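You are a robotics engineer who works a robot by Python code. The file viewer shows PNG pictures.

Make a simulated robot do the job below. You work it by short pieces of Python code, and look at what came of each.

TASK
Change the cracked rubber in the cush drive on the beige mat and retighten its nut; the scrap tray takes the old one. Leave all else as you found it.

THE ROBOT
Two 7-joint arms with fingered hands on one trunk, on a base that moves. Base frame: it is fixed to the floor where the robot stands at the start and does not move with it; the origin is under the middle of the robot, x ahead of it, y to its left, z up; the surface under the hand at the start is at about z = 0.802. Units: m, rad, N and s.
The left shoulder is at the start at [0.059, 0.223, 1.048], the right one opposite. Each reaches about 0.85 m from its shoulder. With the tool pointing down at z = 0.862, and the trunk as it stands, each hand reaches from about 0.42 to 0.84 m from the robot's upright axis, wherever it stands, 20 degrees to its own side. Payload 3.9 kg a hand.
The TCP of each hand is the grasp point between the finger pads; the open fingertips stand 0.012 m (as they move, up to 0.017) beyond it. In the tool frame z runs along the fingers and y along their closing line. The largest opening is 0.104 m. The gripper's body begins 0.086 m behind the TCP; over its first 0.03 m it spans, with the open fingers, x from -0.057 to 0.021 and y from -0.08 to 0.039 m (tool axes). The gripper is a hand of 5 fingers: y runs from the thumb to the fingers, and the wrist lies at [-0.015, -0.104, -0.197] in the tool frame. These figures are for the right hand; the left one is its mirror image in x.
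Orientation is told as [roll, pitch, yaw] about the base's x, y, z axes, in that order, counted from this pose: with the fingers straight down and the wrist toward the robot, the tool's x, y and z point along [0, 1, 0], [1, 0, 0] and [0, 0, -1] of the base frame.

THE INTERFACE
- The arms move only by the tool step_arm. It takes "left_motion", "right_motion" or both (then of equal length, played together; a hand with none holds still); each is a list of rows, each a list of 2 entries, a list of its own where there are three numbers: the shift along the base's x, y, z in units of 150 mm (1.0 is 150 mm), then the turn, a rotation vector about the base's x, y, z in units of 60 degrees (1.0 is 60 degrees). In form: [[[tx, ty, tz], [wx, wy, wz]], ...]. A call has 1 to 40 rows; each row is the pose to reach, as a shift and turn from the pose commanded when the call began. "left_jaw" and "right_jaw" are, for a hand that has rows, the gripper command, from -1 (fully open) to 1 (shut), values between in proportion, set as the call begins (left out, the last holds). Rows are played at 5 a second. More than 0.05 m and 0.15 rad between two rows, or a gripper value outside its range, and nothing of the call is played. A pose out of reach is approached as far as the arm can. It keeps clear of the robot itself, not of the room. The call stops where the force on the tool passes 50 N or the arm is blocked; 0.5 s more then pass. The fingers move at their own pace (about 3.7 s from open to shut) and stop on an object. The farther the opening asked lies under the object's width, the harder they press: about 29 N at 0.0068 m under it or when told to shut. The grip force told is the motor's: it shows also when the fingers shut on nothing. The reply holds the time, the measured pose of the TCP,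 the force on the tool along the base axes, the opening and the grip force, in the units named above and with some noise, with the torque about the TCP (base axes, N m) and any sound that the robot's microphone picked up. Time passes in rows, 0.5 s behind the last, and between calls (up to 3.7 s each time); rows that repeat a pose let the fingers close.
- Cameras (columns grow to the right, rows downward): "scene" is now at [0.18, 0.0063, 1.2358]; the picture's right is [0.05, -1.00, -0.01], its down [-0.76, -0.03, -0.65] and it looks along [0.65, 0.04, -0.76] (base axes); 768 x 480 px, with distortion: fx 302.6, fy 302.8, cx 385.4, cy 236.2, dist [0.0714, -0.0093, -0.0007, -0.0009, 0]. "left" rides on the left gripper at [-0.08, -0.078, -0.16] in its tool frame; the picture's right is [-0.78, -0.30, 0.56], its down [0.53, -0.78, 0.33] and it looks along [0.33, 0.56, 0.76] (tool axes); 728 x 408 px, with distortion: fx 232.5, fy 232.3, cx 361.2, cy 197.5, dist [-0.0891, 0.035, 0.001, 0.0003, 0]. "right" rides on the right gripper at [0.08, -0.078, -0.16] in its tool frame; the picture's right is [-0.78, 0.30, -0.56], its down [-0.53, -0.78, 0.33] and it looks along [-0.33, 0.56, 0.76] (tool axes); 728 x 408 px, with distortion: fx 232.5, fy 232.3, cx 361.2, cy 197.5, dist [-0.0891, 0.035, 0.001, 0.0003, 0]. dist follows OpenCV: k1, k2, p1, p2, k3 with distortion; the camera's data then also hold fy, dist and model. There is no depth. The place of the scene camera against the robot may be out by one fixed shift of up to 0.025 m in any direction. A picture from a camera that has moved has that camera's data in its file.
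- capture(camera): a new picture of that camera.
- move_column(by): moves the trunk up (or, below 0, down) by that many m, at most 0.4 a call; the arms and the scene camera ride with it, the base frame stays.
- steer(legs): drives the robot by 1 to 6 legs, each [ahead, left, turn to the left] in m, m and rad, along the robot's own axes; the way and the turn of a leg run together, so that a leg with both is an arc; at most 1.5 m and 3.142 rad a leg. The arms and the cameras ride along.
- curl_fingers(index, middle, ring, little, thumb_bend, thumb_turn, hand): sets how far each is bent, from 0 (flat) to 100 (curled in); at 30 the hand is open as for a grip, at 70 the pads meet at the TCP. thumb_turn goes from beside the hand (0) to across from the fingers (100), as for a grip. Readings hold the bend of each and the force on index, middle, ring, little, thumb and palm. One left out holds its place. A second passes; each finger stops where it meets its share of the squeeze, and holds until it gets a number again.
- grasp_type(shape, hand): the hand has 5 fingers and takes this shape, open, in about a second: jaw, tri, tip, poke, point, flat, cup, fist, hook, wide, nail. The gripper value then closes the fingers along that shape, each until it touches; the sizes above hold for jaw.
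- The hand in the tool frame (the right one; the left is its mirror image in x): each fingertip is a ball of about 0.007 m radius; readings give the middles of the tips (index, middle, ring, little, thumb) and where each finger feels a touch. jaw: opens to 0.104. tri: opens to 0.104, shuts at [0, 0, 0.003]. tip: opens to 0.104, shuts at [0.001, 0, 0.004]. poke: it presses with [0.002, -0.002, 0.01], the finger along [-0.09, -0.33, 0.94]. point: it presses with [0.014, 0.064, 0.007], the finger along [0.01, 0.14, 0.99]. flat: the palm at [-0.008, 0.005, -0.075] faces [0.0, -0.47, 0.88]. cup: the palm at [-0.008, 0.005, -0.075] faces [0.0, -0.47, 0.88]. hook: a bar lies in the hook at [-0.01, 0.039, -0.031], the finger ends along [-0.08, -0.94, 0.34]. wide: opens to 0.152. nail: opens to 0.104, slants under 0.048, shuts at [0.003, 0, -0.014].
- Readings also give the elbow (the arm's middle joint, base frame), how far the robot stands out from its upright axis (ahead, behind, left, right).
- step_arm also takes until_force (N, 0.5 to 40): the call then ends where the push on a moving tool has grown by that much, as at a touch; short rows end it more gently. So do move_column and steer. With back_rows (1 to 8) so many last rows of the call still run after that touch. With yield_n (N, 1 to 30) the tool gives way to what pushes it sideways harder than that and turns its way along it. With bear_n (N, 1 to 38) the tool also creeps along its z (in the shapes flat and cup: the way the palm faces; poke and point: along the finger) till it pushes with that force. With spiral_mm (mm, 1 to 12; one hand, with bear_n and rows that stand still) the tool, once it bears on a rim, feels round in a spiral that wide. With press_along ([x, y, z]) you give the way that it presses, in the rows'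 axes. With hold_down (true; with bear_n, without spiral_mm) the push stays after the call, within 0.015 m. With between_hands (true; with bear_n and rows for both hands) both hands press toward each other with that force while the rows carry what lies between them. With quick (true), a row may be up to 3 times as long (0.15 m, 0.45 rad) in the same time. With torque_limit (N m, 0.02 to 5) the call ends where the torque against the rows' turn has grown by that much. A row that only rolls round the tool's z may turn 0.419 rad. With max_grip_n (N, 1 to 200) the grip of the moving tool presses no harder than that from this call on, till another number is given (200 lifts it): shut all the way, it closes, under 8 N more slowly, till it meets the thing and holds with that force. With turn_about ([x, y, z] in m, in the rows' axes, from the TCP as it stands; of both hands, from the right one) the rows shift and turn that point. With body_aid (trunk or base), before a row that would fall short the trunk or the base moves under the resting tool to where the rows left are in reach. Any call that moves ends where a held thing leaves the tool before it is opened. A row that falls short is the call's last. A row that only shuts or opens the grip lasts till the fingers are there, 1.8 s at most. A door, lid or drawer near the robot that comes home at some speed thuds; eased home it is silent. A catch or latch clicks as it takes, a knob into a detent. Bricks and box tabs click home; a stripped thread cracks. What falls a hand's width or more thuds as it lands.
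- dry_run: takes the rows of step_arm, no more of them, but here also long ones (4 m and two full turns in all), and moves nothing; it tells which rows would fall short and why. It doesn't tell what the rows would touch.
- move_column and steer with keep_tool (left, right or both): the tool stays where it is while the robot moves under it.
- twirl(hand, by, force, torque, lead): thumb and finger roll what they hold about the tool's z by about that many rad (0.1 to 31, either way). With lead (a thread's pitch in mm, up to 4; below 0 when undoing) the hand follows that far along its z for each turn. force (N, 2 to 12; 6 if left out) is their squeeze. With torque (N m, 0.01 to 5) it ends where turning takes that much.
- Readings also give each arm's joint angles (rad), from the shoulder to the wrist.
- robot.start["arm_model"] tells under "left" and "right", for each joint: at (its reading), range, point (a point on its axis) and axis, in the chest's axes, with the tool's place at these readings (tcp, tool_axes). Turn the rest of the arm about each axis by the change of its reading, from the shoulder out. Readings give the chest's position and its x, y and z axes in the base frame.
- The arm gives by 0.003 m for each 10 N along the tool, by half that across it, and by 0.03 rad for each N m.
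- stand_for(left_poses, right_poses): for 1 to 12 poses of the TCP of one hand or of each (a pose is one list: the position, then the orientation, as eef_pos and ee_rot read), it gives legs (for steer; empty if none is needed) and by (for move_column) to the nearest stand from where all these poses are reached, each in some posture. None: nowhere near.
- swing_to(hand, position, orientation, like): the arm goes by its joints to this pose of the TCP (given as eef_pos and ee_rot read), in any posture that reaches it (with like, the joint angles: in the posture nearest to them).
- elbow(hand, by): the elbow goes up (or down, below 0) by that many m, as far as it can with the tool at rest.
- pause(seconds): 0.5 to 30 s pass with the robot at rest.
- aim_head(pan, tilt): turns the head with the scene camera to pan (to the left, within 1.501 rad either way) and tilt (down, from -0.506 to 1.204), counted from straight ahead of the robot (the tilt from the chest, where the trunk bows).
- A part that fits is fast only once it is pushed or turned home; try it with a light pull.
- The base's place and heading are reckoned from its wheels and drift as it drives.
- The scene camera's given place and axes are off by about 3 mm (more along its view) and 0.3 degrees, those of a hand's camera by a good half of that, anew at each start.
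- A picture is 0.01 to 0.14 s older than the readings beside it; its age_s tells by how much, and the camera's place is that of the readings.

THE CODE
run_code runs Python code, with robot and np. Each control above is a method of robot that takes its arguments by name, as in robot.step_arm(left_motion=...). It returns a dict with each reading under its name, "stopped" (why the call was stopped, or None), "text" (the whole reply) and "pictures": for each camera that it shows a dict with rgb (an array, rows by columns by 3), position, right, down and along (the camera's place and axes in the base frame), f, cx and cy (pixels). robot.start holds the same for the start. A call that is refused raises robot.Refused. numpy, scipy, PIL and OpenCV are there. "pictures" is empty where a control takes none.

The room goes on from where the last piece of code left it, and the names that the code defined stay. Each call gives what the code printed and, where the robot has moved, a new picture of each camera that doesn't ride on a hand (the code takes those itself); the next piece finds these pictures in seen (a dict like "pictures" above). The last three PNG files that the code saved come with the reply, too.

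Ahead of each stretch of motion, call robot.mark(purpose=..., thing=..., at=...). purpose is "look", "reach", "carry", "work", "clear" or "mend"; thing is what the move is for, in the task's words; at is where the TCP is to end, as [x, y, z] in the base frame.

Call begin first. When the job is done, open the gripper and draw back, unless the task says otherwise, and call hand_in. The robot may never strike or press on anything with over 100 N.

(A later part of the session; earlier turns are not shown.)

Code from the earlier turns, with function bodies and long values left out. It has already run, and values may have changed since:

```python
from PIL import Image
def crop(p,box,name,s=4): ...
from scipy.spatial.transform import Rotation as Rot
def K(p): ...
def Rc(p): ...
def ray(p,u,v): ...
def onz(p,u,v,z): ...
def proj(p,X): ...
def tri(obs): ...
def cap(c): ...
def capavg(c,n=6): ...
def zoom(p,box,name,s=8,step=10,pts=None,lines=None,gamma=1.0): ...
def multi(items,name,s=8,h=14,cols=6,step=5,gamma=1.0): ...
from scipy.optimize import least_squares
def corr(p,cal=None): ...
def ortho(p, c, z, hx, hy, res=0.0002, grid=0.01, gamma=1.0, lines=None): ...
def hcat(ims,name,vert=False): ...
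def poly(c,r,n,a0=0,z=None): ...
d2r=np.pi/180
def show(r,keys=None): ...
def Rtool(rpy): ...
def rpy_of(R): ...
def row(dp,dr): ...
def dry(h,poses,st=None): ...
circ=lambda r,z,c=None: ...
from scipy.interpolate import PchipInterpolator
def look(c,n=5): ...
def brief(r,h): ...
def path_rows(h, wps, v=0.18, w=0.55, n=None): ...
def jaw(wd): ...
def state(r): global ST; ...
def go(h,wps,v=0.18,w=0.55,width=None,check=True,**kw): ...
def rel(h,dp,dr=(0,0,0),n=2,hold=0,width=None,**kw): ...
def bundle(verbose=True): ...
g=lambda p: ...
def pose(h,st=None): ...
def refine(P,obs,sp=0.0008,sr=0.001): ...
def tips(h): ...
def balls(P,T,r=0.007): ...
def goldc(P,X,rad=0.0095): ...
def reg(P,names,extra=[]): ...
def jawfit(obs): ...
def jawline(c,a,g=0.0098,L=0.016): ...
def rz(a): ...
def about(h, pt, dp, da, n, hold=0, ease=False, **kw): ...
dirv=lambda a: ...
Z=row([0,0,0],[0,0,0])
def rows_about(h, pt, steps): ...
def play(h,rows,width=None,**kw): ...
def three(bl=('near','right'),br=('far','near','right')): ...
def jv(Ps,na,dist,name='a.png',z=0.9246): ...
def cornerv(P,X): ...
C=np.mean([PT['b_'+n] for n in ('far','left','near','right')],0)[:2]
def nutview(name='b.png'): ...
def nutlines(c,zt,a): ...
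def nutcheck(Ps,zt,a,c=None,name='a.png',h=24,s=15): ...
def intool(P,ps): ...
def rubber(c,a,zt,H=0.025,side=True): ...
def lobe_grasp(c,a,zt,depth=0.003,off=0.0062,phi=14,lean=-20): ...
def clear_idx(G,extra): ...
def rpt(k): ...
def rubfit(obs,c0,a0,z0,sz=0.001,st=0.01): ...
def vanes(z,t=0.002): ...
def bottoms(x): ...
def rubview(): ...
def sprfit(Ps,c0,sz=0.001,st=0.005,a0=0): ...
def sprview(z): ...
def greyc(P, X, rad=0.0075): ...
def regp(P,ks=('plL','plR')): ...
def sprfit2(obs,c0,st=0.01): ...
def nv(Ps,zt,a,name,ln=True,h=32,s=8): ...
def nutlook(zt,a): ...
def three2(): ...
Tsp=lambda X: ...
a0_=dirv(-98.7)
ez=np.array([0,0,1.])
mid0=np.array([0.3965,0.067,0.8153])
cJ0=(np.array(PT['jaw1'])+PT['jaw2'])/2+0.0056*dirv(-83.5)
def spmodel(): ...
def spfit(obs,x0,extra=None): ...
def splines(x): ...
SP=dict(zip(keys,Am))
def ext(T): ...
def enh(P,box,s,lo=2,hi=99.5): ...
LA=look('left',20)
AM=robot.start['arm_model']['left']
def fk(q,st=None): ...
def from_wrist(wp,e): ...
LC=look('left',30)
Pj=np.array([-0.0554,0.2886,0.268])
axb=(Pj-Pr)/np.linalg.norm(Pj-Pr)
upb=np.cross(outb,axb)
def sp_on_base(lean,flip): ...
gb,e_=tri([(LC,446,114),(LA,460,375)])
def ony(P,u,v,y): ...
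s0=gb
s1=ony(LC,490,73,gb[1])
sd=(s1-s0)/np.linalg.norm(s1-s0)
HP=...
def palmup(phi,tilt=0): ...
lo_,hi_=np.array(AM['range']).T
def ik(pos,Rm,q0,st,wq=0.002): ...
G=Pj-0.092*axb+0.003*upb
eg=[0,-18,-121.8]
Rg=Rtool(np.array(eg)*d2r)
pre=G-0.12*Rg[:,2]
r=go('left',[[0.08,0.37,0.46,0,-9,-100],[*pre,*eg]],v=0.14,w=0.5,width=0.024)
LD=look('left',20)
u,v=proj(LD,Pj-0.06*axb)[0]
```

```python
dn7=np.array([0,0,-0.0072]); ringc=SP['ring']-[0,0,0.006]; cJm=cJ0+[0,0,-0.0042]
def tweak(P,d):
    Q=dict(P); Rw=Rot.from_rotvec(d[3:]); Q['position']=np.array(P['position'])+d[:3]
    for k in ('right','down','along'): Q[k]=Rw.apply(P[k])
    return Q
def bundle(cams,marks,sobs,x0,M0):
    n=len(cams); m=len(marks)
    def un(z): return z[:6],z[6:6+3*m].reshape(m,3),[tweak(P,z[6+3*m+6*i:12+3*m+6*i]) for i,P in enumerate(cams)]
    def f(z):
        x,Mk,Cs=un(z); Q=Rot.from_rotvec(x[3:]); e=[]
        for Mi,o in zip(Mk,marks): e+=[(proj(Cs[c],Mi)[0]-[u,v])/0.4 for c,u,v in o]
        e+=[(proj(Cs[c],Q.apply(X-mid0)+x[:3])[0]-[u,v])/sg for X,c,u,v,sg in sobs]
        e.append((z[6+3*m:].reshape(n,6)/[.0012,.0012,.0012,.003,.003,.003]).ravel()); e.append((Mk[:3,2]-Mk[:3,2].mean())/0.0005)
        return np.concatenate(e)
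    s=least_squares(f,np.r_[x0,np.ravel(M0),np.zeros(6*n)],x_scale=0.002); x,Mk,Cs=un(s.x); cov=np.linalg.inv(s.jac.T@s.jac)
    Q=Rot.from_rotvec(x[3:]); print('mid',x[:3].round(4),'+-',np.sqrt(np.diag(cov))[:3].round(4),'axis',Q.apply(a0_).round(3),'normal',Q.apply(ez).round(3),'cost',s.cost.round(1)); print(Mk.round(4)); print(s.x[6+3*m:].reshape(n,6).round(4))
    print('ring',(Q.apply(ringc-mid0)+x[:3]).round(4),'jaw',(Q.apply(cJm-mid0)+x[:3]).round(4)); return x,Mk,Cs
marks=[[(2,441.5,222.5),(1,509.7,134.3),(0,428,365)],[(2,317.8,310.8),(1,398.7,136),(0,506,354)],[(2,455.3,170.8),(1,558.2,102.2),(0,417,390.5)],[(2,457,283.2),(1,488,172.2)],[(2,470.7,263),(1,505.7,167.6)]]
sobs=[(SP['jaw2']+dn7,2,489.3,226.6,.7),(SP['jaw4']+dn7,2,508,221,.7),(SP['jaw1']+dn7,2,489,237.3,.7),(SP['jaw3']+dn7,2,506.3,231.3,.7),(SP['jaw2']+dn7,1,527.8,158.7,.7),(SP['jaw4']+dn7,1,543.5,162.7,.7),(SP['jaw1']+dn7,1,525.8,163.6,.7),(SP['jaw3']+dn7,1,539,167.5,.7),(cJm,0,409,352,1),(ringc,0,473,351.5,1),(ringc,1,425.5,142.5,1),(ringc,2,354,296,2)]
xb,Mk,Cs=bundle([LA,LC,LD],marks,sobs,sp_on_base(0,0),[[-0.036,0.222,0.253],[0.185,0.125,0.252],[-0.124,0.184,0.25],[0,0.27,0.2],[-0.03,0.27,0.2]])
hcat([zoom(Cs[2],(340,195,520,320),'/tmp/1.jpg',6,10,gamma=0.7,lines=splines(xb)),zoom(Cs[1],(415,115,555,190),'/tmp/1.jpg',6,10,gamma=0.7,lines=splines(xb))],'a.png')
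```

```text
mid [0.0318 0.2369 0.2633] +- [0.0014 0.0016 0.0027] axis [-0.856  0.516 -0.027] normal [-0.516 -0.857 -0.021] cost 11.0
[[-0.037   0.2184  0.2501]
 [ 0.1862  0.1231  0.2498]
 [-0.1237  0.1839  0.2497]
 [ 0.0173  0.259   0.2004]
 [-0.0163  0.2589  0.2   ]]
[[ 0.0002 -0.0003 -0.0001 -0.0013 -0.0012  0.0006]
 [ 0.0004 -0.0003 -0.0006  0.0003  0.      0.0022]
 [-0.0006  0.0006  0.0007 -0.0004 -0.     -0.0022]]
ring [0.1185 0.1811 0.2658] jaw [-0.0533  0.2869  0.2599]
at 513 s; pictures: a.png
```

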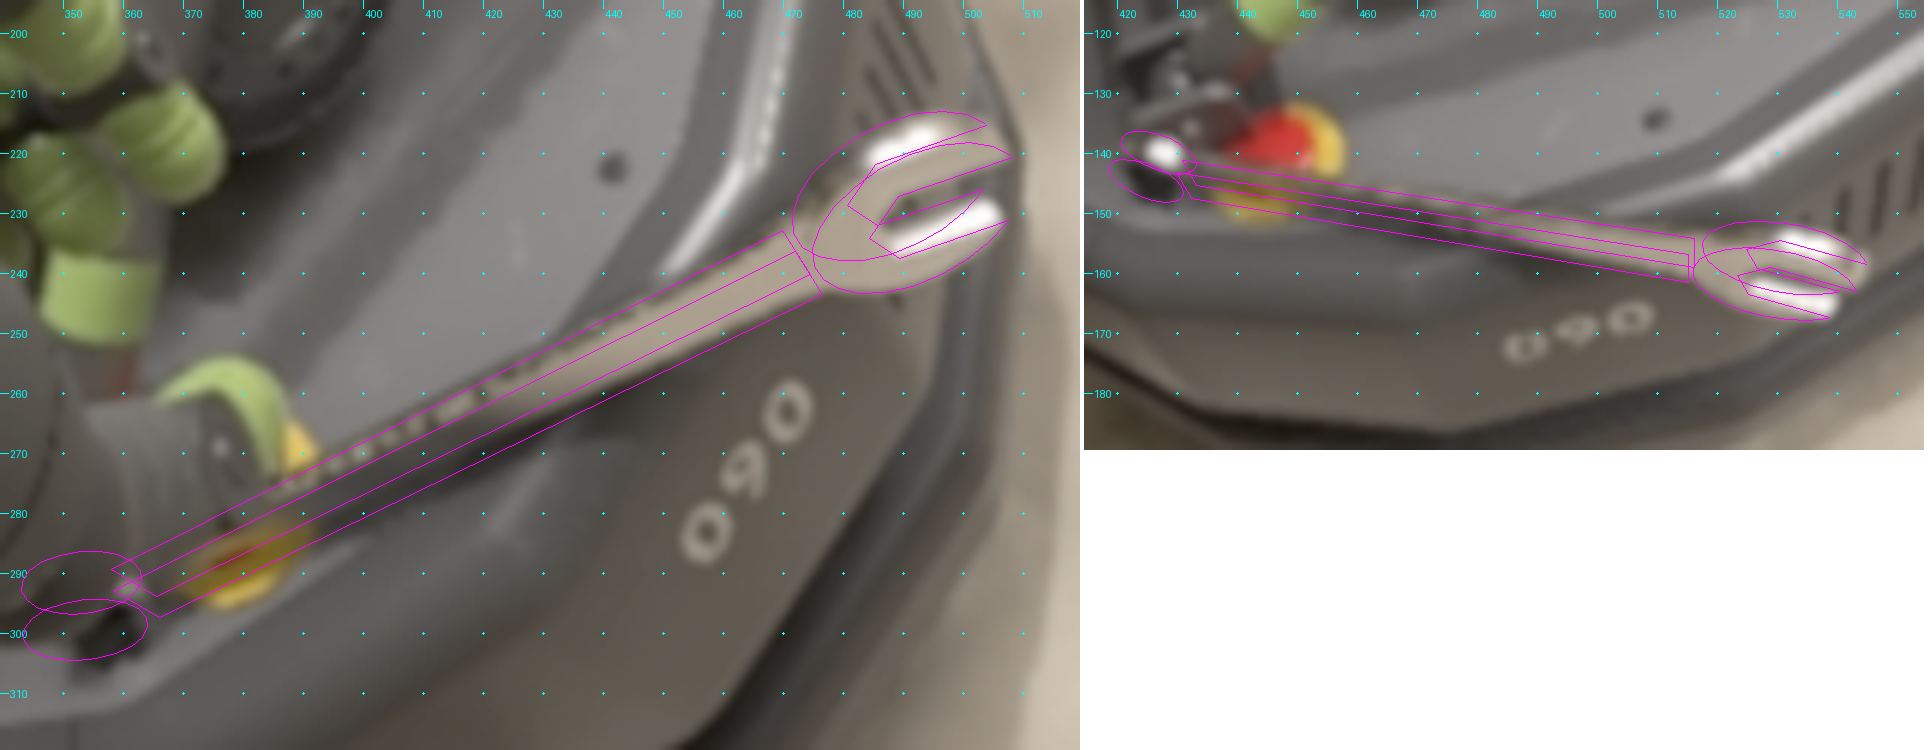

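```python
robot.mark(purpose='mend',thing='spanner',at=pose('left')[0].tolist())
r=robot.move_column(by=-0.025,keep_tool='both'); state(r); brief(r,'left'); print(r['left_joint angles'],r['chest position'],r['robot x, y, heading'])
LE_=look('left',12)
hcat([zoom(q,(340,195,520,320),'/tmp/1.jpg',5,10,gamma=0.7,lines=splines(xb),pts=Mk) for q in (LD,LE_)],'a.png')
```

```text
t 513.7 left pos [0.044, 0.2721, 0.3854] rot [-0.4, -17.7, -121.3] F [-0.3, 0.8, -1.2] M [0.0, 0.0, 0.01] w 0.0249 g 0.1 ff [0.1, 0.1, 0.0, 0.1, 0.1, 0.1] stop None
[0.578, 0.698, -2.21, 0.955, -0.094, 0.812, 0.033] [0.0061, 0.001, 1.09] [-0.0011, -0.0012, -0.0]
at 514 s; pictures: scene, a.png
```

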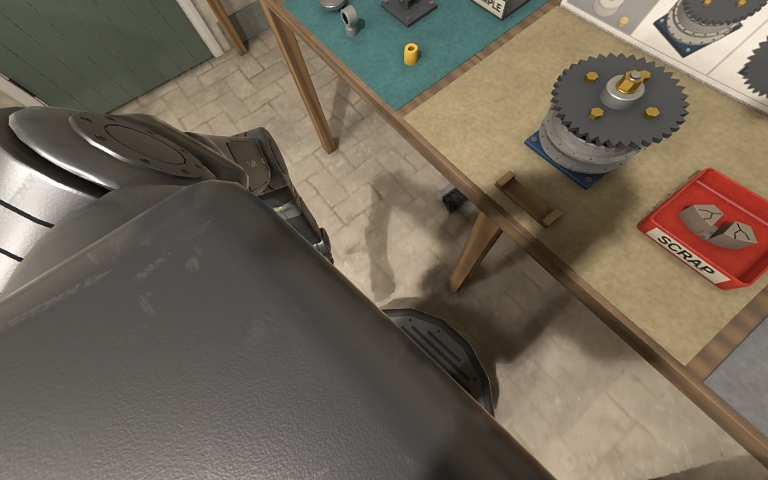

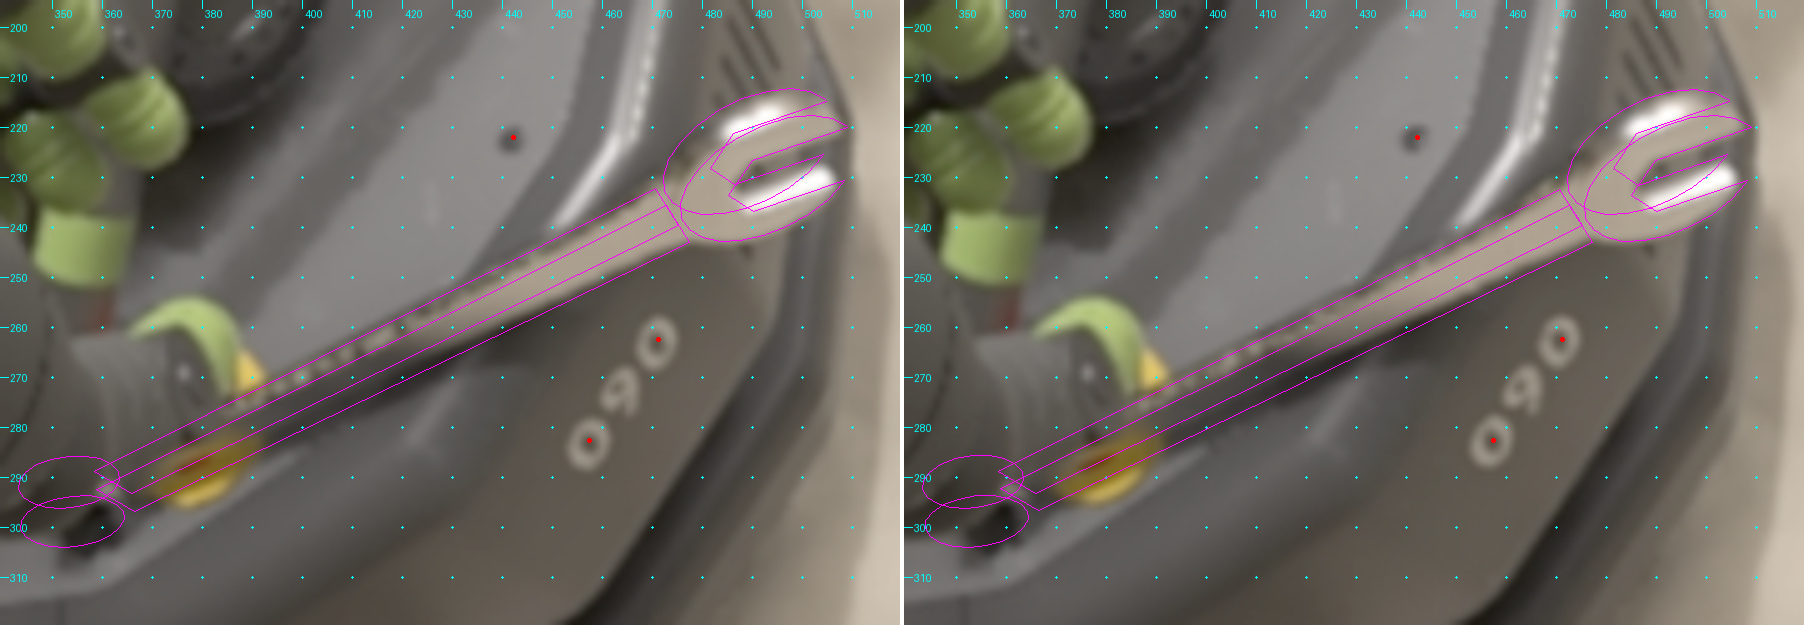

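```python
robot.mark(purpose='mend',thing='spanner',at=(pose('left')[0]+[0,0,-0.07]).tolist())
r=robot.move_column(by=-0.07,keep_tool='right'); state(r); brief(r,'left'); print(r['left_joint angles'],r['left_elbow'],r['chest position'],r['robot x, y, heading'])
LF=look('left',20); Image.fromarray(LF['rgb']).resize((1456,816),Image.BICUBIC).save('l.png')
zoom(LF,(300,140,540,310),'a.png',7,10,gamma=0.7,lines=splines(xb),pts=Mk)
Qb=Rot.from_rotvec(xb[3:]); axb=Qb.apply(a0_); G=xb[:3]+0.0019*Qb.apply(ez)+(0.0987-0.092)*axb; print(G)
eg=[0,-16,-121.1]; Rg=Rtool(np.array(eg)*d2r); print(dry('left',[[*(G-0.03*Rg[:,2]),*eg],[*(G+0.003*Rg[:,2]),*eg]])['text'])
```

```text
t 515.4 left pos [0.0435, 0.2718, 0.3162] rot [-0.46, -17.93, -121.41] F [-0.6, -0.1, 0.4] M [0.01, -0.01, -0.03] w 0.0249 g 0.1 ff [0.0, 0.0, 0.1, 0.0, 0.0, 0.0] stop None
[0.45, 0.819, -1.761, 1.058, -0.562, 0.799, 0.236] [0.1229, 0.4513, 0.7731] [0.0364, -0.0001, 1.0135] [-0.0011, -0.0012, -0.0]
[0.02507271 0.23869253 0.26308171]
left hand would fall short: row 2 (row 2: the arm would meet the robot's body; short by 0.01 m and 0.0 rad; no clear posture reaches the last pose from here; with body_aid the robot looks for a place from which the rows are in reach)
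left fingertips at the last pose, as now bent (base frame): [[0.009, 0.224, 0.262], [0.023, 0.216, 0.262], [0.038, 0.207, 0.266], [0.052, 0.2, 0.278], [0.034, 0.254, 0.252]]
at 515 s; pictures: scene, l.png, a.png
```

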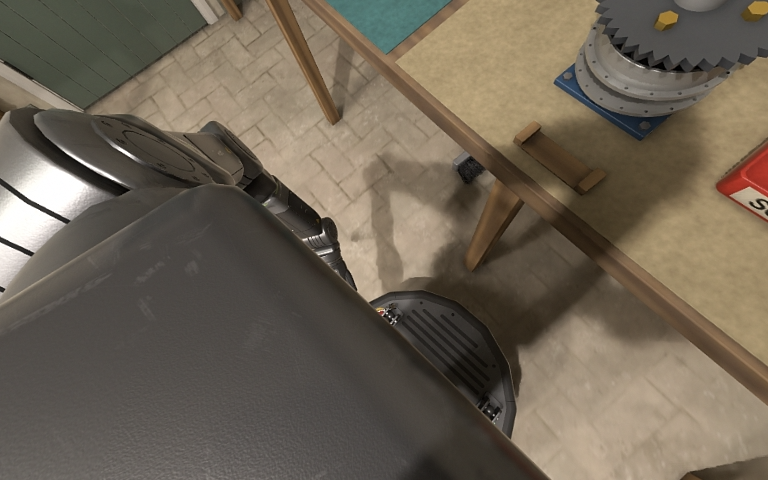

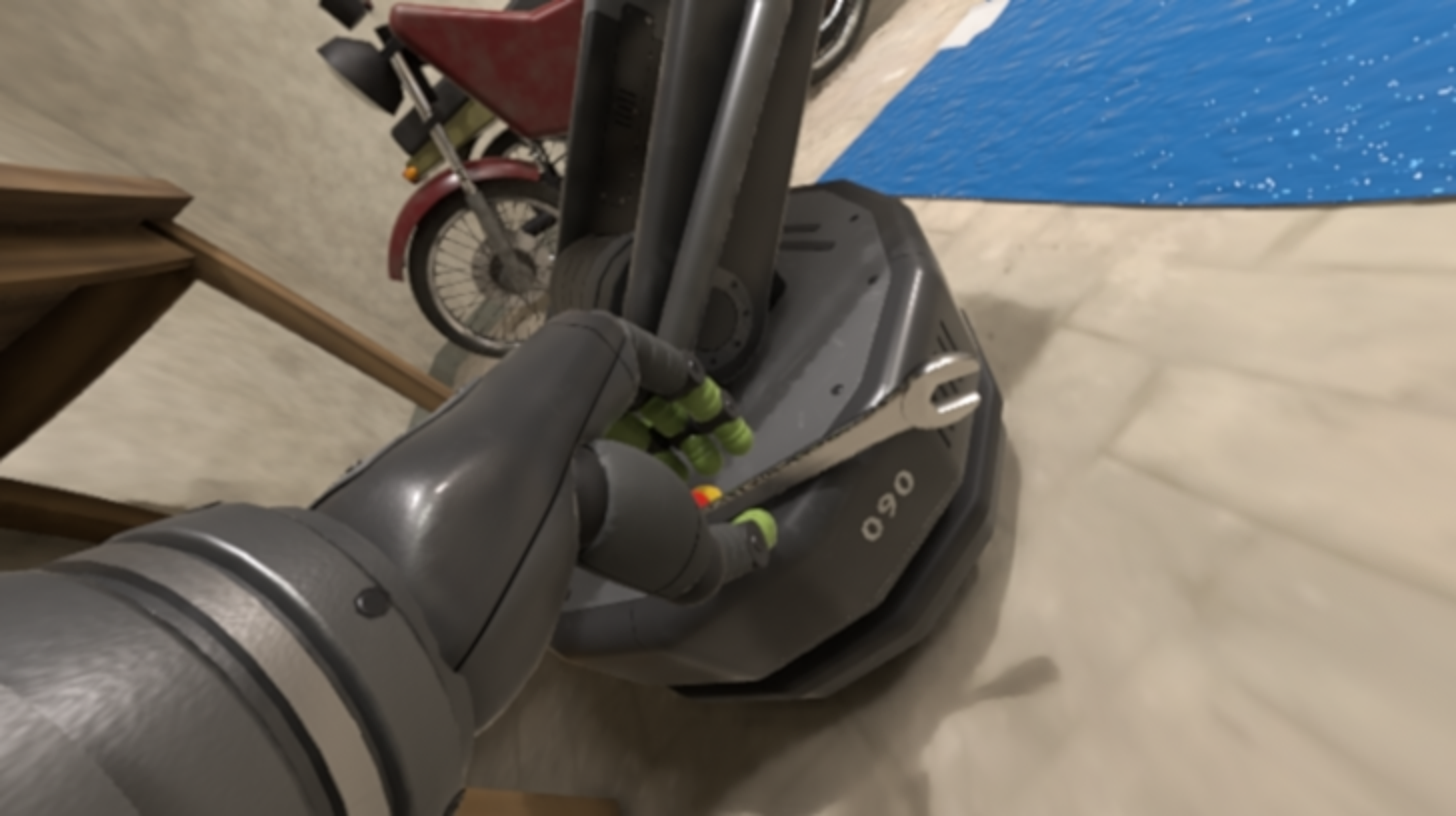

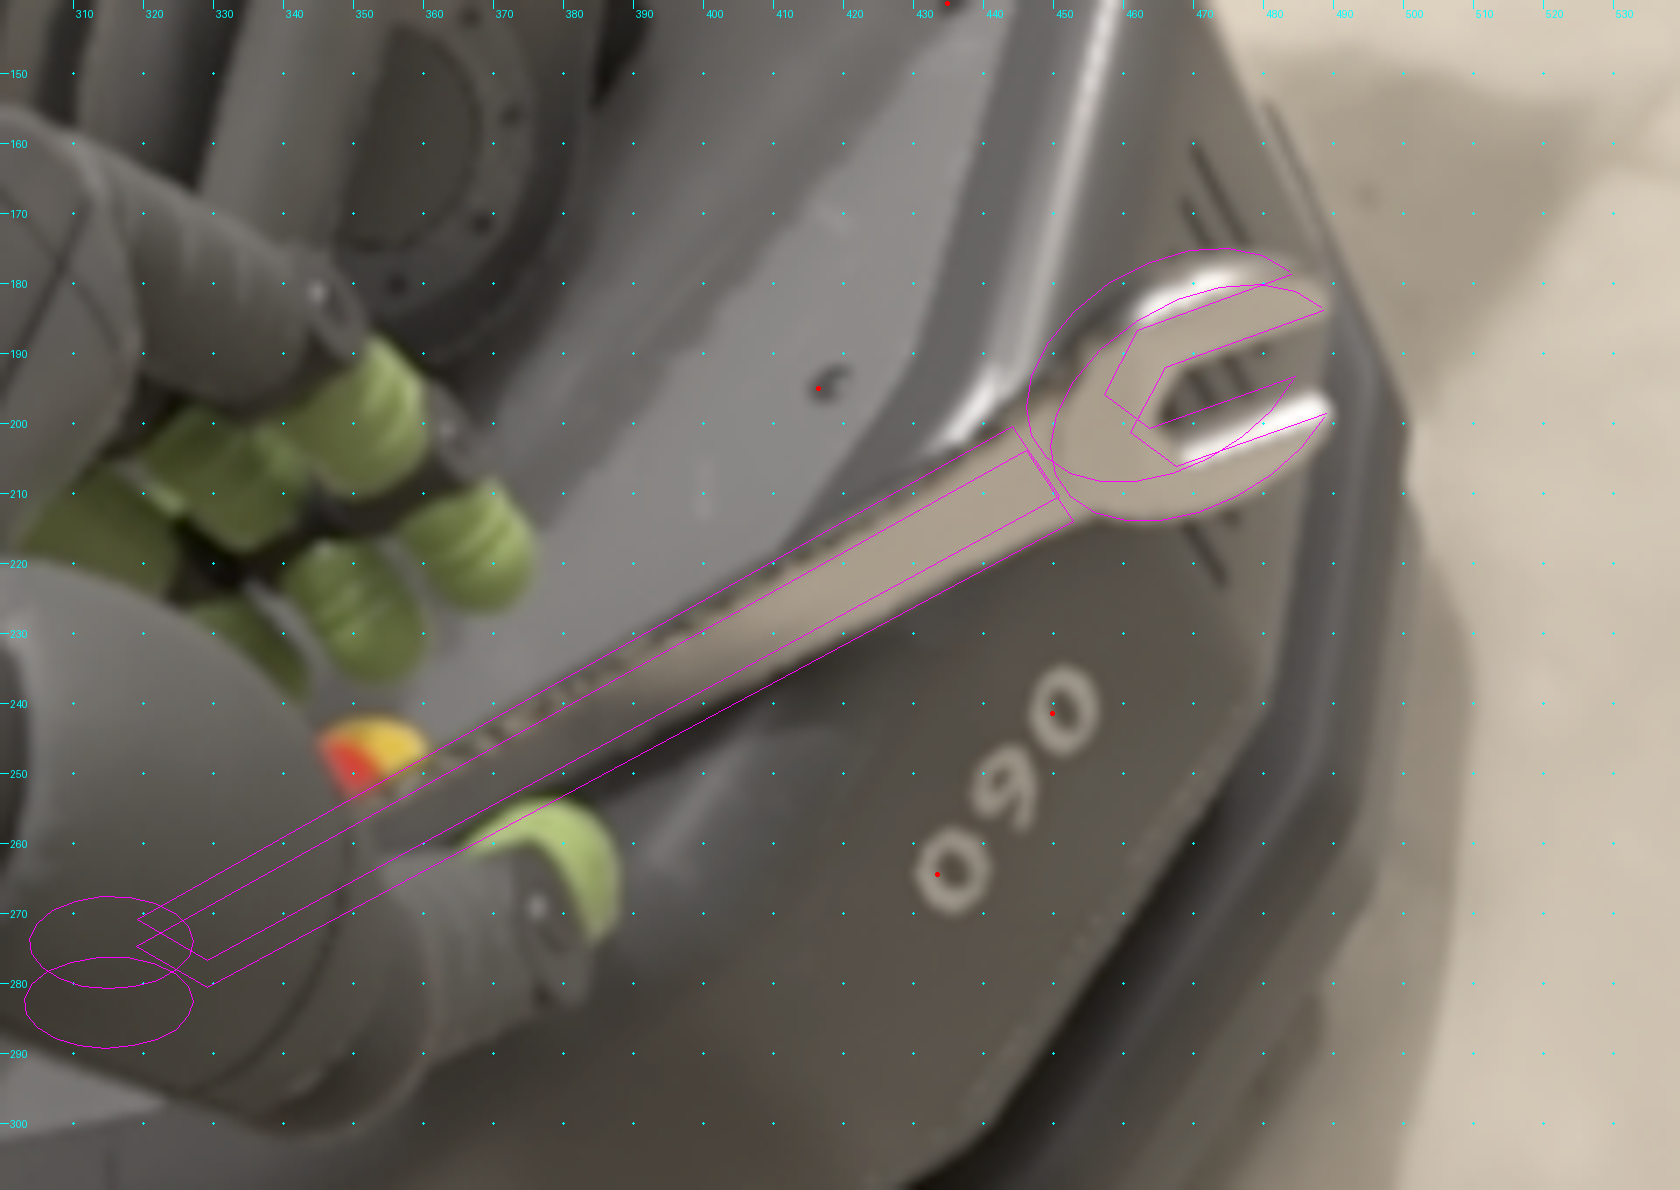

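```python
import re
Mb=xb[:3]+0.0019*Qb.apply(ez)
def deepest(s_,pt_,rl=0):
    g_=Mb+(0.0987-s_)*axb; e_=[rl,pt_,-121.1]; Rg=Rtool(np.array(e_)*d2r); ds=np.arange(0.016,-0.0061,-0.001)
    t=dry('left',[[*(g_-0.03*Rg[:,2]),*e_]]+[[*(g_-d*Rg[:,2]),*e_] for d in ds])['text']
    m=re.search(r'short: row (\d+)',t)
    return (round(float(ds[int(m.group(1))-3])*1000) if int(m.group(1))>2 else 'X', re.search(r'\(row \d+: ([^;]*)',t).group(1)[-12:]) if m else ('all',)
for s_ in (0.10,0.092,0.085,0.075,0.06):
    print(s_,[(pt_,deepest(s_,pt_)) for pt_ in (-24,-18,-12,-6,0)])
```

```text
0.1 [(-24, (8, "robot's body")), (-18, (5, "robot's body")), (-12, (2, "robot's body")), (-6, (0, "robot's body")), (0, (-2, "robot's body"))]
0.092 [(-24, (8, "robot's body")), (-18, (5, "robot's body")), (-12, (3, "robot's body")), (-6, (0, "robot's body")), (0, (-2, "robot's body"))]
0.085 [(-24, (8, "robot's body")), (-18, (6, "robot's body")), (-12, (3, "robot's body")), (-6, (1, "robot's body")), (0, (-1, "robot's body"))]
0.075 [(-24, (7, "robot's body")), (-18, (5, "robot's body")), (-12, (2, "robot's body")), (-6, (0, "robot's body")), (0, (-1, "robot's body"))]
0.06 [(-24, (2, "robot's body")), (-18, (0, "robot's body")), (-12, (-2, "robot's body")), (-6, (-3, "robot's body")), (0, (-1, "robot's body"))]
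at 515 s; pictures: scene
```

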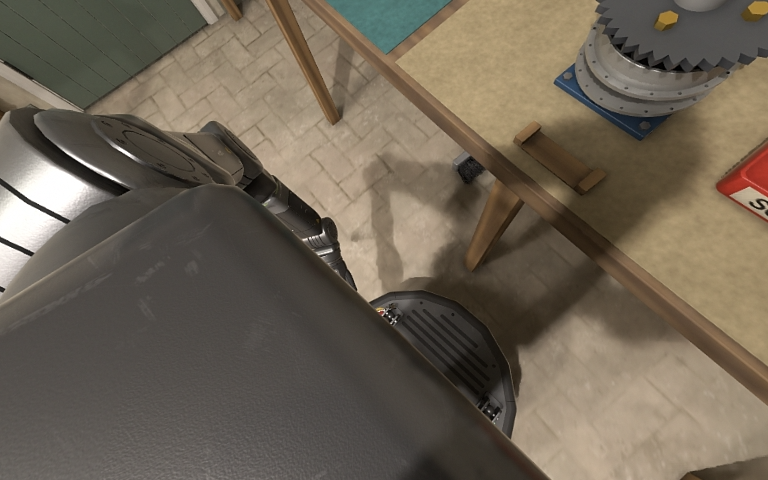

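```python
G=Mb+(0.0987-0.092)*axb; eg=[1.0,-7,-121.1]; Rg=Rtool(np.array(eg)*d2r)
print('axis in tool',Rg.T@axb)
tg=G-0.004*Rg[:,2]
robot.mark(purpose='mend',thing='spanner',at=tg.tolist())
r=go('left',[[*(G-0.033*Rg[:,2]),*eg]],v=0.06,w=0.3)
r=go('left',[[*tg,*eg]],v=0.03,until_force=3)
T=tips('left'); print(((T-G)@np.array([axb,Qb.apply(ez),ez]).T).round(4))
LG=look('left',16); zoom(LG,(290,140,540,310),'a.png',7,10,gamma=0.7,lines=splines(xb),pts=np.r_[Mk,T])
```

```text
axis in tool [-0.99994763 -0.00302468  0.00977682]
t 516.8 left pos [0.0268, 0.2436, 0.2959] rot [1.03, -6.76, -121.35] F [0.3, 0.6, -0.6] M [0.01, 0.01, 0.0] w 0.0249 g 0.0 ff [0.0, 0.0, 0.0, 0.0, 0.0, 0.0] stop None
    {"left joints allow a turn about the tool's z of": [2.793, -2.618]}
t 518.4 left pos [0.0238, 0.2392, 0.2669] rot [1.03, -6.99, -121.3] F [0.6, 0.6, -0.1] M [-0.02, 0.01, -0.01] w 0.0249 g 0.0 ff [0.0, 0.0, 0.0, 0.1, 0.0, 0.0] stop None
    {"left joints allow a turn about the tool's z of": [2.967, -2.618]}
[[ 0.0063  0.0203  0.0013]
 [-0.0101  0.0198  0.0028]
 [-0.0271  0.0207  0.0066]
 [-0.0426  0.0206  0.0187]
 [ 0.0012 -0.0183 -0.0019]]
at 518 s; pictures: scene, a.png
```

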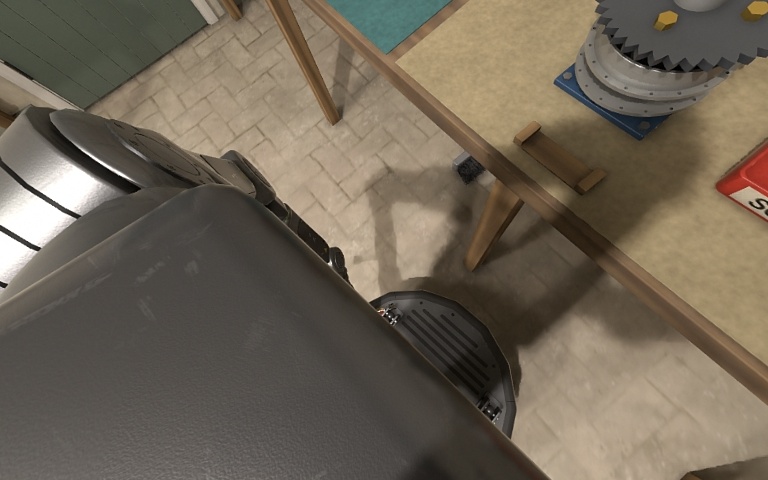

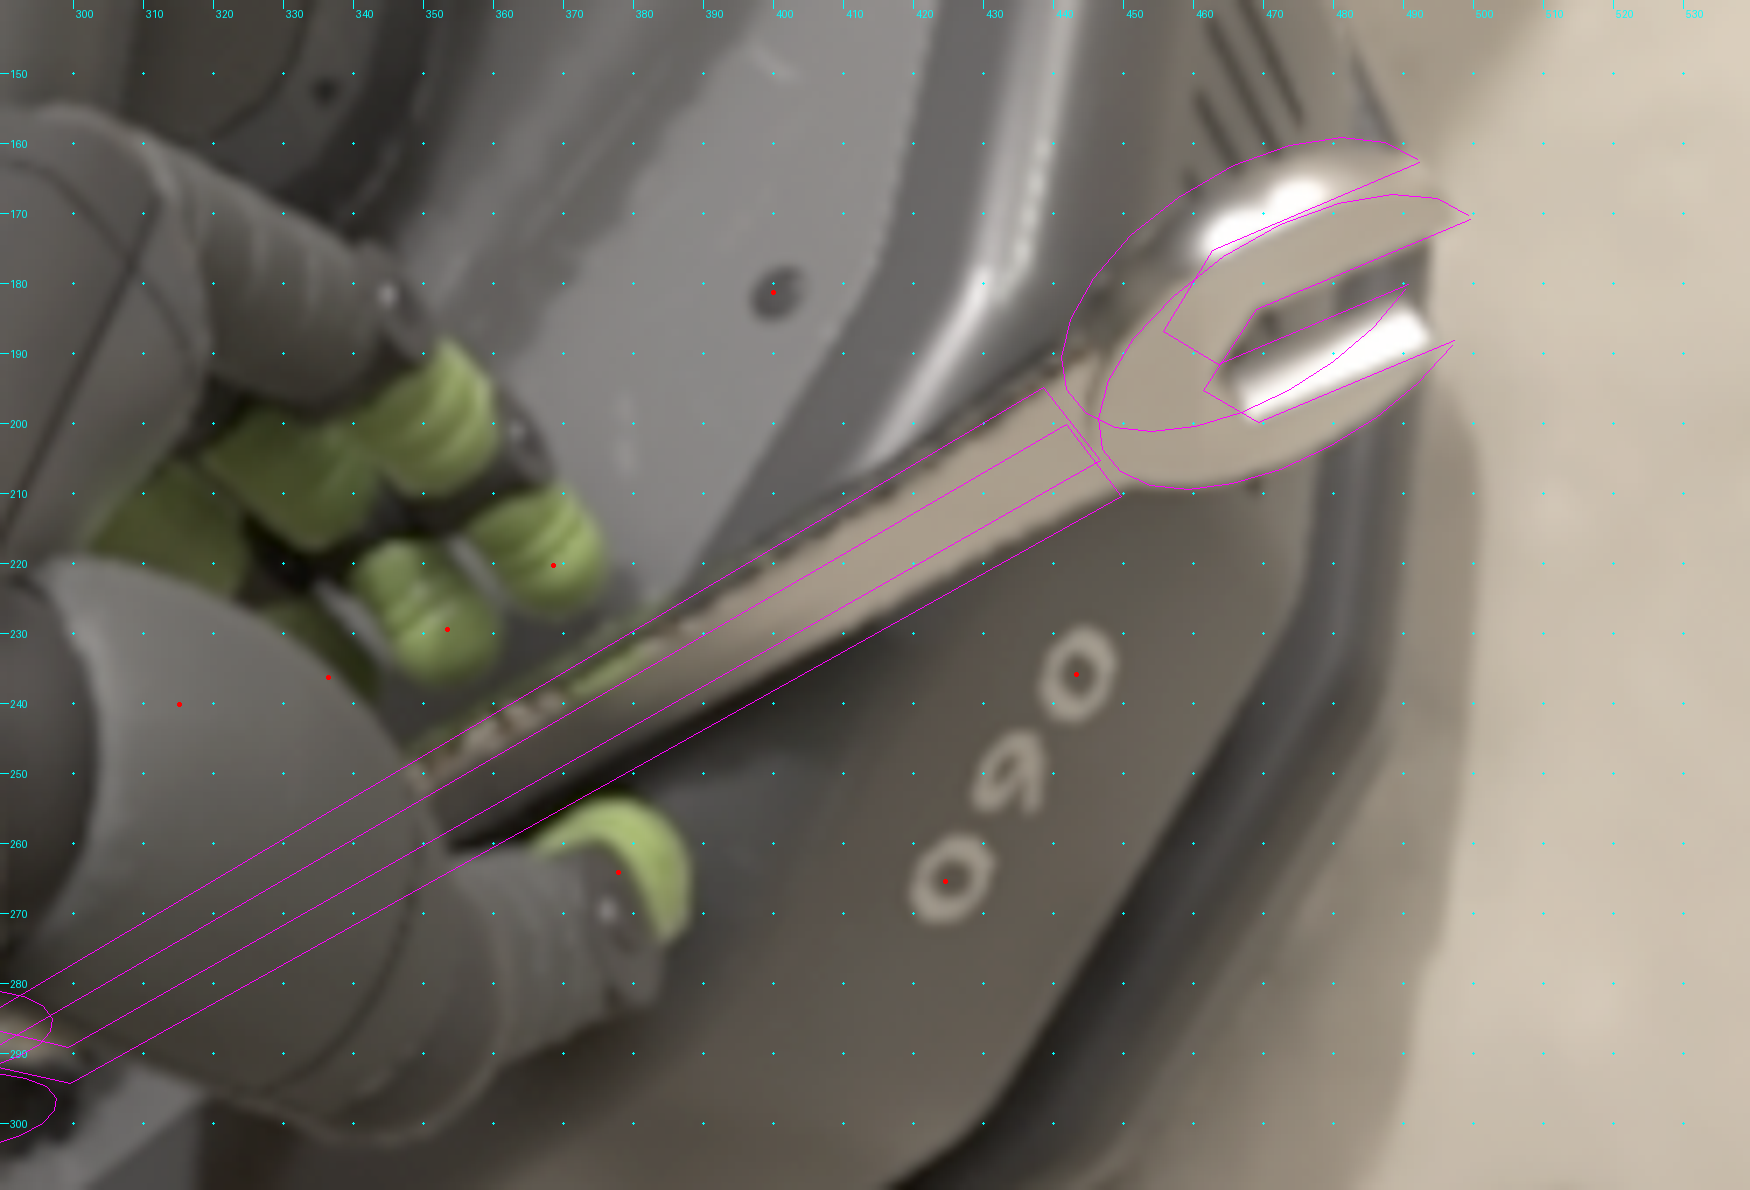

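```python
nb=Qb.apply(ez)
rows=[row([0,0,-0.0003],-1.5*d2r*nb),row([0,0,-0.0008],-3*d2r*nb)]
r=play('left',rows+[rows[-1]]*5,width=0,max_grip_n=7.5); print(r['left_fingertips'],r['left_bend'])
LH_=look('left',8); zoom(LH_,(290,140,540,310),'a.png',6,10,gamma=0.7,lines=splines(xb)[:4])
```

```text
t 520.3 left pos [0.0232, 0.2389, 0.2686] rot [0.4, -7.39, -121.35] F [0.4, -0.6, 0.9] M [0.01, -0.03, -0.09] w 0.0014 g 7.6 ff [2.5, 2.7, 2.0, 0.1, 6.9, 0.1] stop None
    {'left_mean force': [-0.04, -0.25, 0.33], 'left_touch': [[-0.0049, 0.0007, 0.0038], [0.0109, 0.0011, 0.0046], [0.0275, 0.001, 0.0006], None, [-0.0005, -0.0046, 0.0027]], 'right_mean force': [0.02, 0.08, 0.11], "left joints allow a turn about the tool's z of": [2.967, -2.618]}
[[-0.0051, 0.0058, 0.0031], [0.0109, 0.0067, 0.0039], [0.028, 0.0058, 0.0015], [0.0424, 0.0052, -0.0124], [-0.0006, -0.0103, 0.0027]] [70.0, 70.0, 70.0, 71.0, 68.0, 100.0]
at 520 s; pictures: scene, a.png
```

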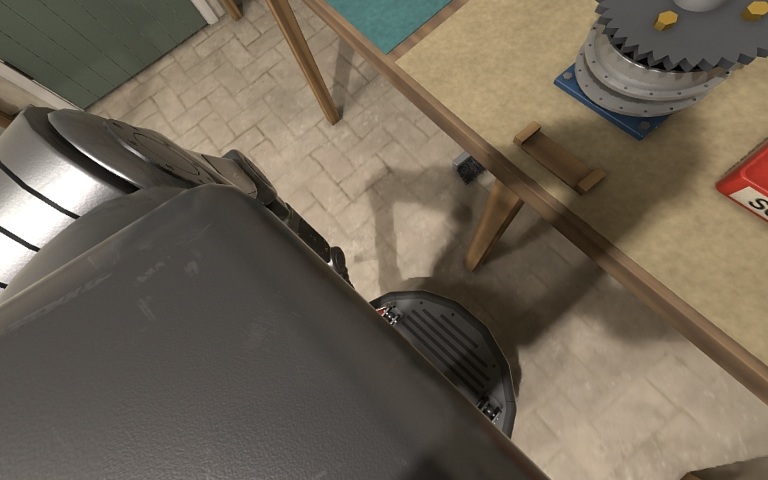

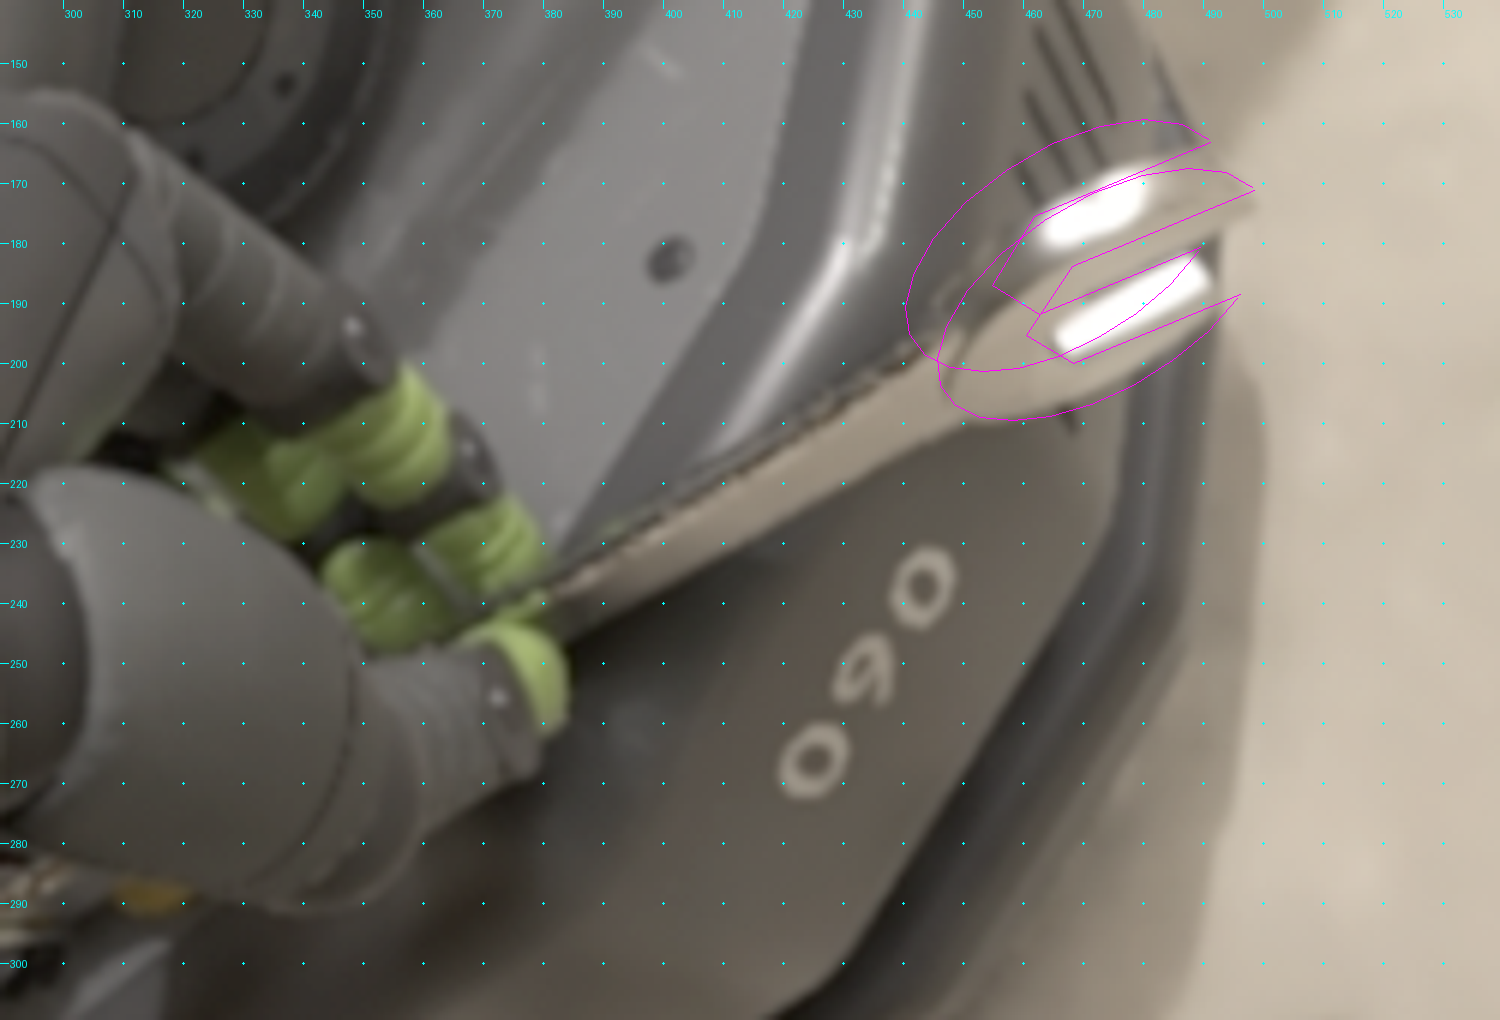

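```python
rows=[Z,row([0,0,0.001],[0,0,0]),row([0,0,0.004],[0,0,0]),row([0,0,0.007],[0,0,0]),row([0,0,0.008],[0,0,0])]
r=play('left',rows,max_grip_n=20); print(r['left_fingertips'],r['left_bend'])
L1_=look('left',6)
r=robot.pause(seconds=1.5); state(r); brief(r,'left'); print(r['left_fingertips'])
L2_=look('left',6)
hcat([zoom(q,(330,150,510,280),'/tmp/1.jpg',3,10,gamma=0.7) for q in (LH_,L1_,L2_)],'a.png')
hcat([zoom(q,(435,150,510,225),'/tmp/1.jpg',8,10,gamma=0.7) for q in (LH_,L1_,L2_)],'b.png')
```

```text
t 521.7 left pos [0.0248, 0.2389, 0.2747] rot [0.46, -7.28, -121.07] F [-0.5, 0.2, -1.5] M [0.03, -0.02, -0.01] w 0.0001 g 20.1 ff [11.0, 5.7, 1.0, 0.0, 17.8, 0.0] stop None
    {'left_touch': [[-0.0061, 0.0029, 0.0036], [0.01, -0.0001, 0.004], [0.0264, -0.0022, -0.0012], None, [-0.0005, -0.0038, 0.0025]], "left joints allow a turn about the tool's z of": [2.967, -2.618]}
[[-0.006, 0.0077, 0.0043], [0.012, 0.0048, 0.0039], [0.0267, 0.0025, -0.001], [0.0426, 0.0025, -0.0116], [-0.0009, -0.0079, 0.0017]] [70.0, 70.0, 71.0, 71.0, 68.0, 100.0]
t 523.2 left pos [0.0247, 0.2389, 0.2746] rot [0.46, -7.28, -121.07] F [-0.8, -1.3, -1.4] M [0.02, 0.02, -0.01] w 0.001 g 20.1 ff [10.2, 7.4, 0.7, 0.0, 18.6, 0.0] stop None
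    {'left_mean force': [-0.06, -0.05, -1.73], 'left_touch': [[-0.0058, 0.0024, 0.0044], [0.0083, -0.0008, 0.0043], [0.0264, -0.0027, -0.0005], None, [-0.0009, -0.0037, 0.0036]], 'right_mean force': [-0.01, 0.14, -0.16]}
[[-0.006, 0.0077, 0.0043], [0.0095, 0.0053, 0.0043], [0.0267, 0.0025, -0.001], [0.0426, 0.0025, -0.0116], [-0.0009, -0.0079, 0.0017]]
at 523 s; pictures: scene, a.png, b.png
```

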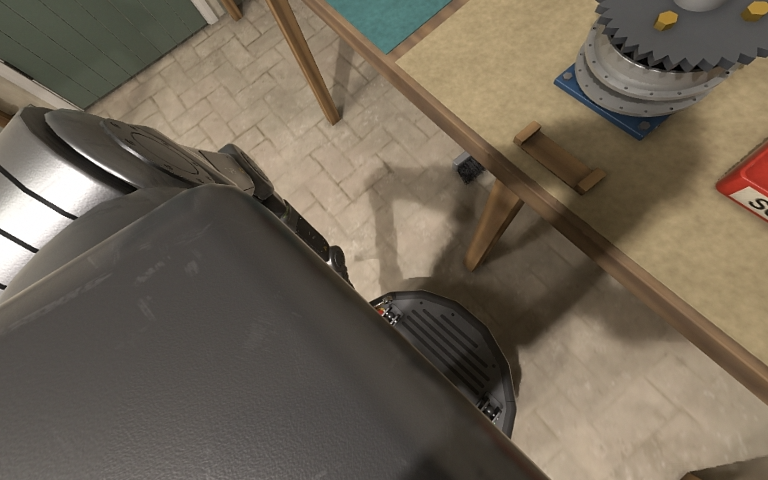

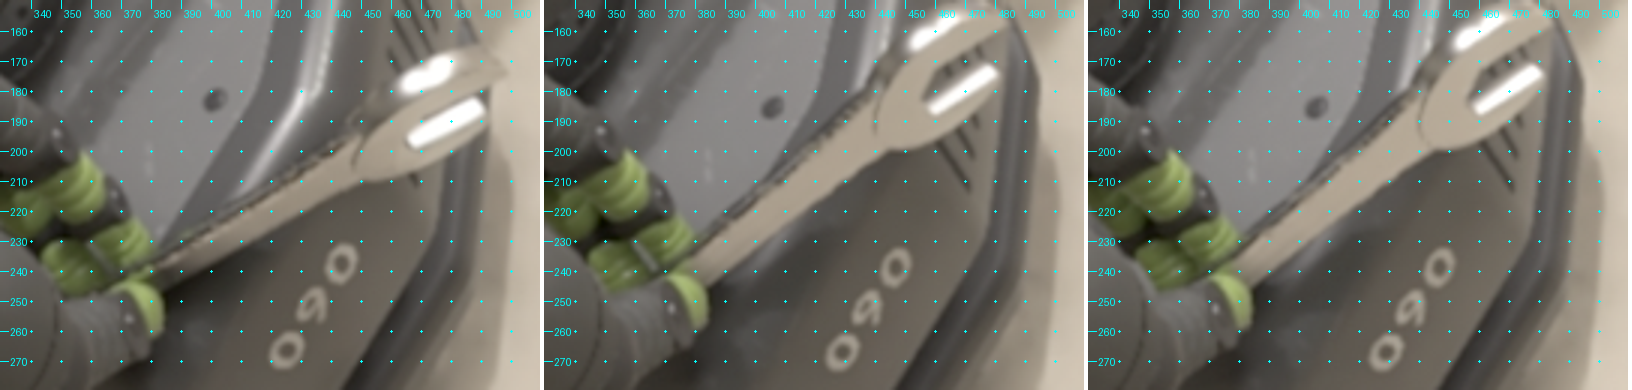

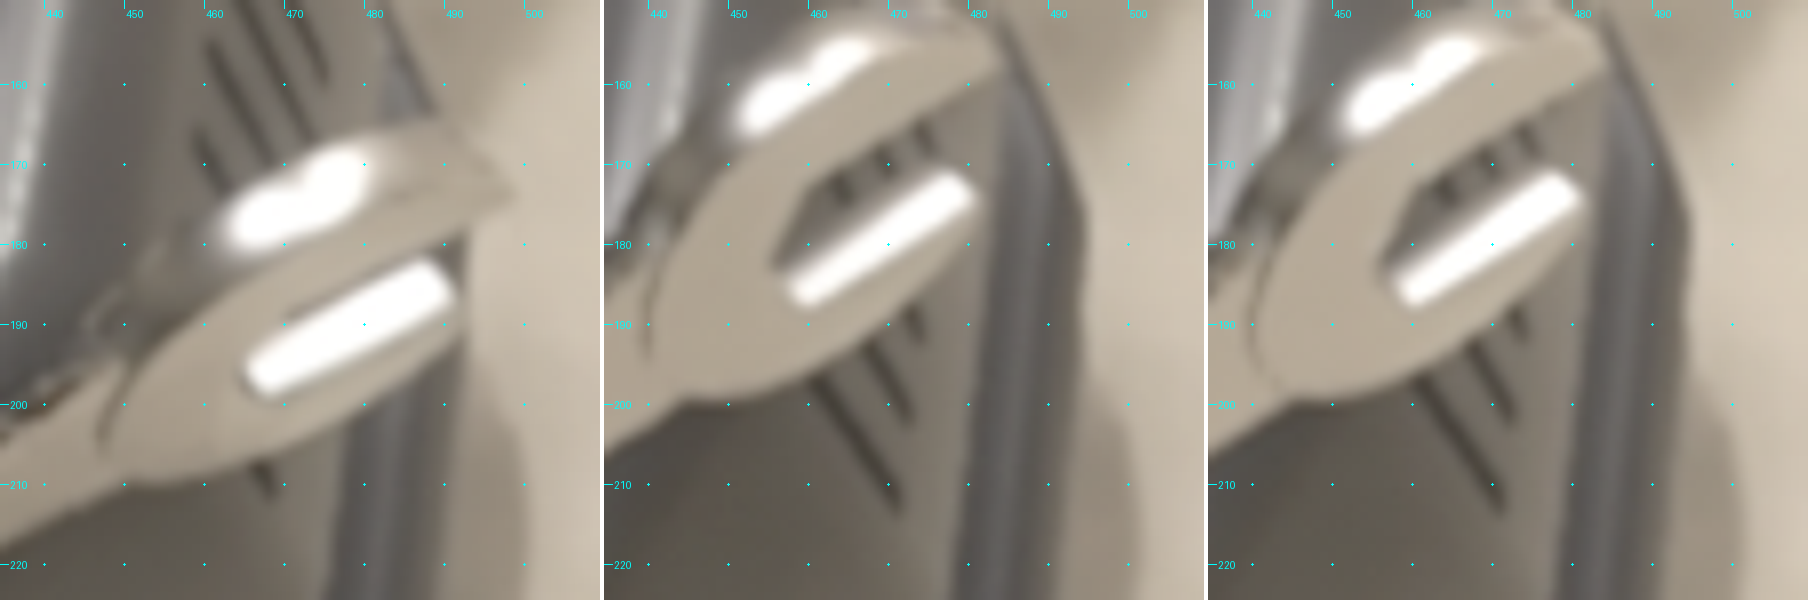

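```python
WO=np.array([0.015,-0.104,-0.197])
def rowsR(h,wps,v=0.12,w=0.4,off=np.zeros(3),n=None):
    # wps: (position of the tool point 'off', rotation matrix)
    p0,e0=pose(h); R0m=Rtool(e0)
    W=np.array([np.r_[p0+R0m@off,0,0,0]]+[np.r_[p_,Rot.from_matrix(Rm@R0m.T).as_rotvec()] for p_,Rm in wps])
    dt=np.maximum(np.maximum(np.linalg.norm(np.diff(W[:,:3],axis=0),axis=1)/v,np.linalg.norm(np.diff(W[:,3:],axis=0),axis=1)/w),1e-3)
    t=np.r_[0,np.cumsum(dt)]; f=PchipInterpolator(t,W); N=n or max(2,int(np.ceil(t[-1]*5))+1)
    u=np.arange(1,N+1)/N; Q=f((u-0.6*np.sin(2*np.pi*u)/(2*np.pi))*t[-1])
    return [row(q[:3]-Rot.from_rotvec(q[3:]).as_matrix()@R0m@off-p0,q[3:]) for q in Q]
def goR(h,wps,v=0.12,w=0.4,off=np.zeros(3),n=None,hold=0,**kw):
    rows=rowsR(h,wps,v,w,off,n); d=robot.dry_run(**{h+'_motion':rows})
    if 'every row is in reach' not in d['text']: print(d['text']); raise RuntimeError('reach')
    return play(h,rows+[rows[-1]]*hold,**kw)
RT=lambda *e:Rtool(np.array(e,float)*d2r)
wp=[([0.106,0.345,0.495],RT(0,-5,-121)),([0.10,0.36,0.56],RT(0,25,-121)),([0.09,0.40,0.61],RT(0,60,-121))]
robot.mark(purpose='mend',thing='spanner',at=(np.array(wp[-1][0])-wp[-1][1]@WO).tolist())
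r=goR('left',wp,v=0.07,w=0.35,off=WO); print(r['left_fingertips'],r['left_joint angles'],r['left_elbow'])
L3_=look('left',6)
hcat([zoom(q,(330,130,530,280),'/tmp/1.jpg',4,10,gamma=0.7) for q in (L2_,L3_)],'a.png'); Image.fromarray(L3_['rgb']).save('l.png')
```

```text
t 528.2 left pos [0.1382, 0.5092, 0.4214] rot [-0.06, 60.05, -120.78] F [-0.2, -0.8, -2.2] M [0.03, 0.01, -0.01] w 0.0005 g 19.9 ff [10.8, 8.3, 0.6, 0.0, 18.3, 0.0] stop None
    {'left_touch': [[-0.0058, 0.0026, 0.0048], [0.0104, -0.0001, 0.0028], [0.0261, -0.0025, -0.0001], None, [0.0002, -0.0042, 0.0024]], "left joints allow a turn about the tool's z of": [2.967, -3.142]}
[[-0.006, 0.0077, 0.0043], [0.0096, 0.0055, 0.0044], [0.0282, 0.0033, 0.0002], [0.0426, 0.0025, -0.0116], [-0.0006, -0.0091, 0.0024]] [0.719, 1.213, -2.136, 1.768, -0.229, -0.911, -0.162] [0.1293, 0.5224, 0.8877]
at 528 s; pictures: scene, a.png, l.png
```

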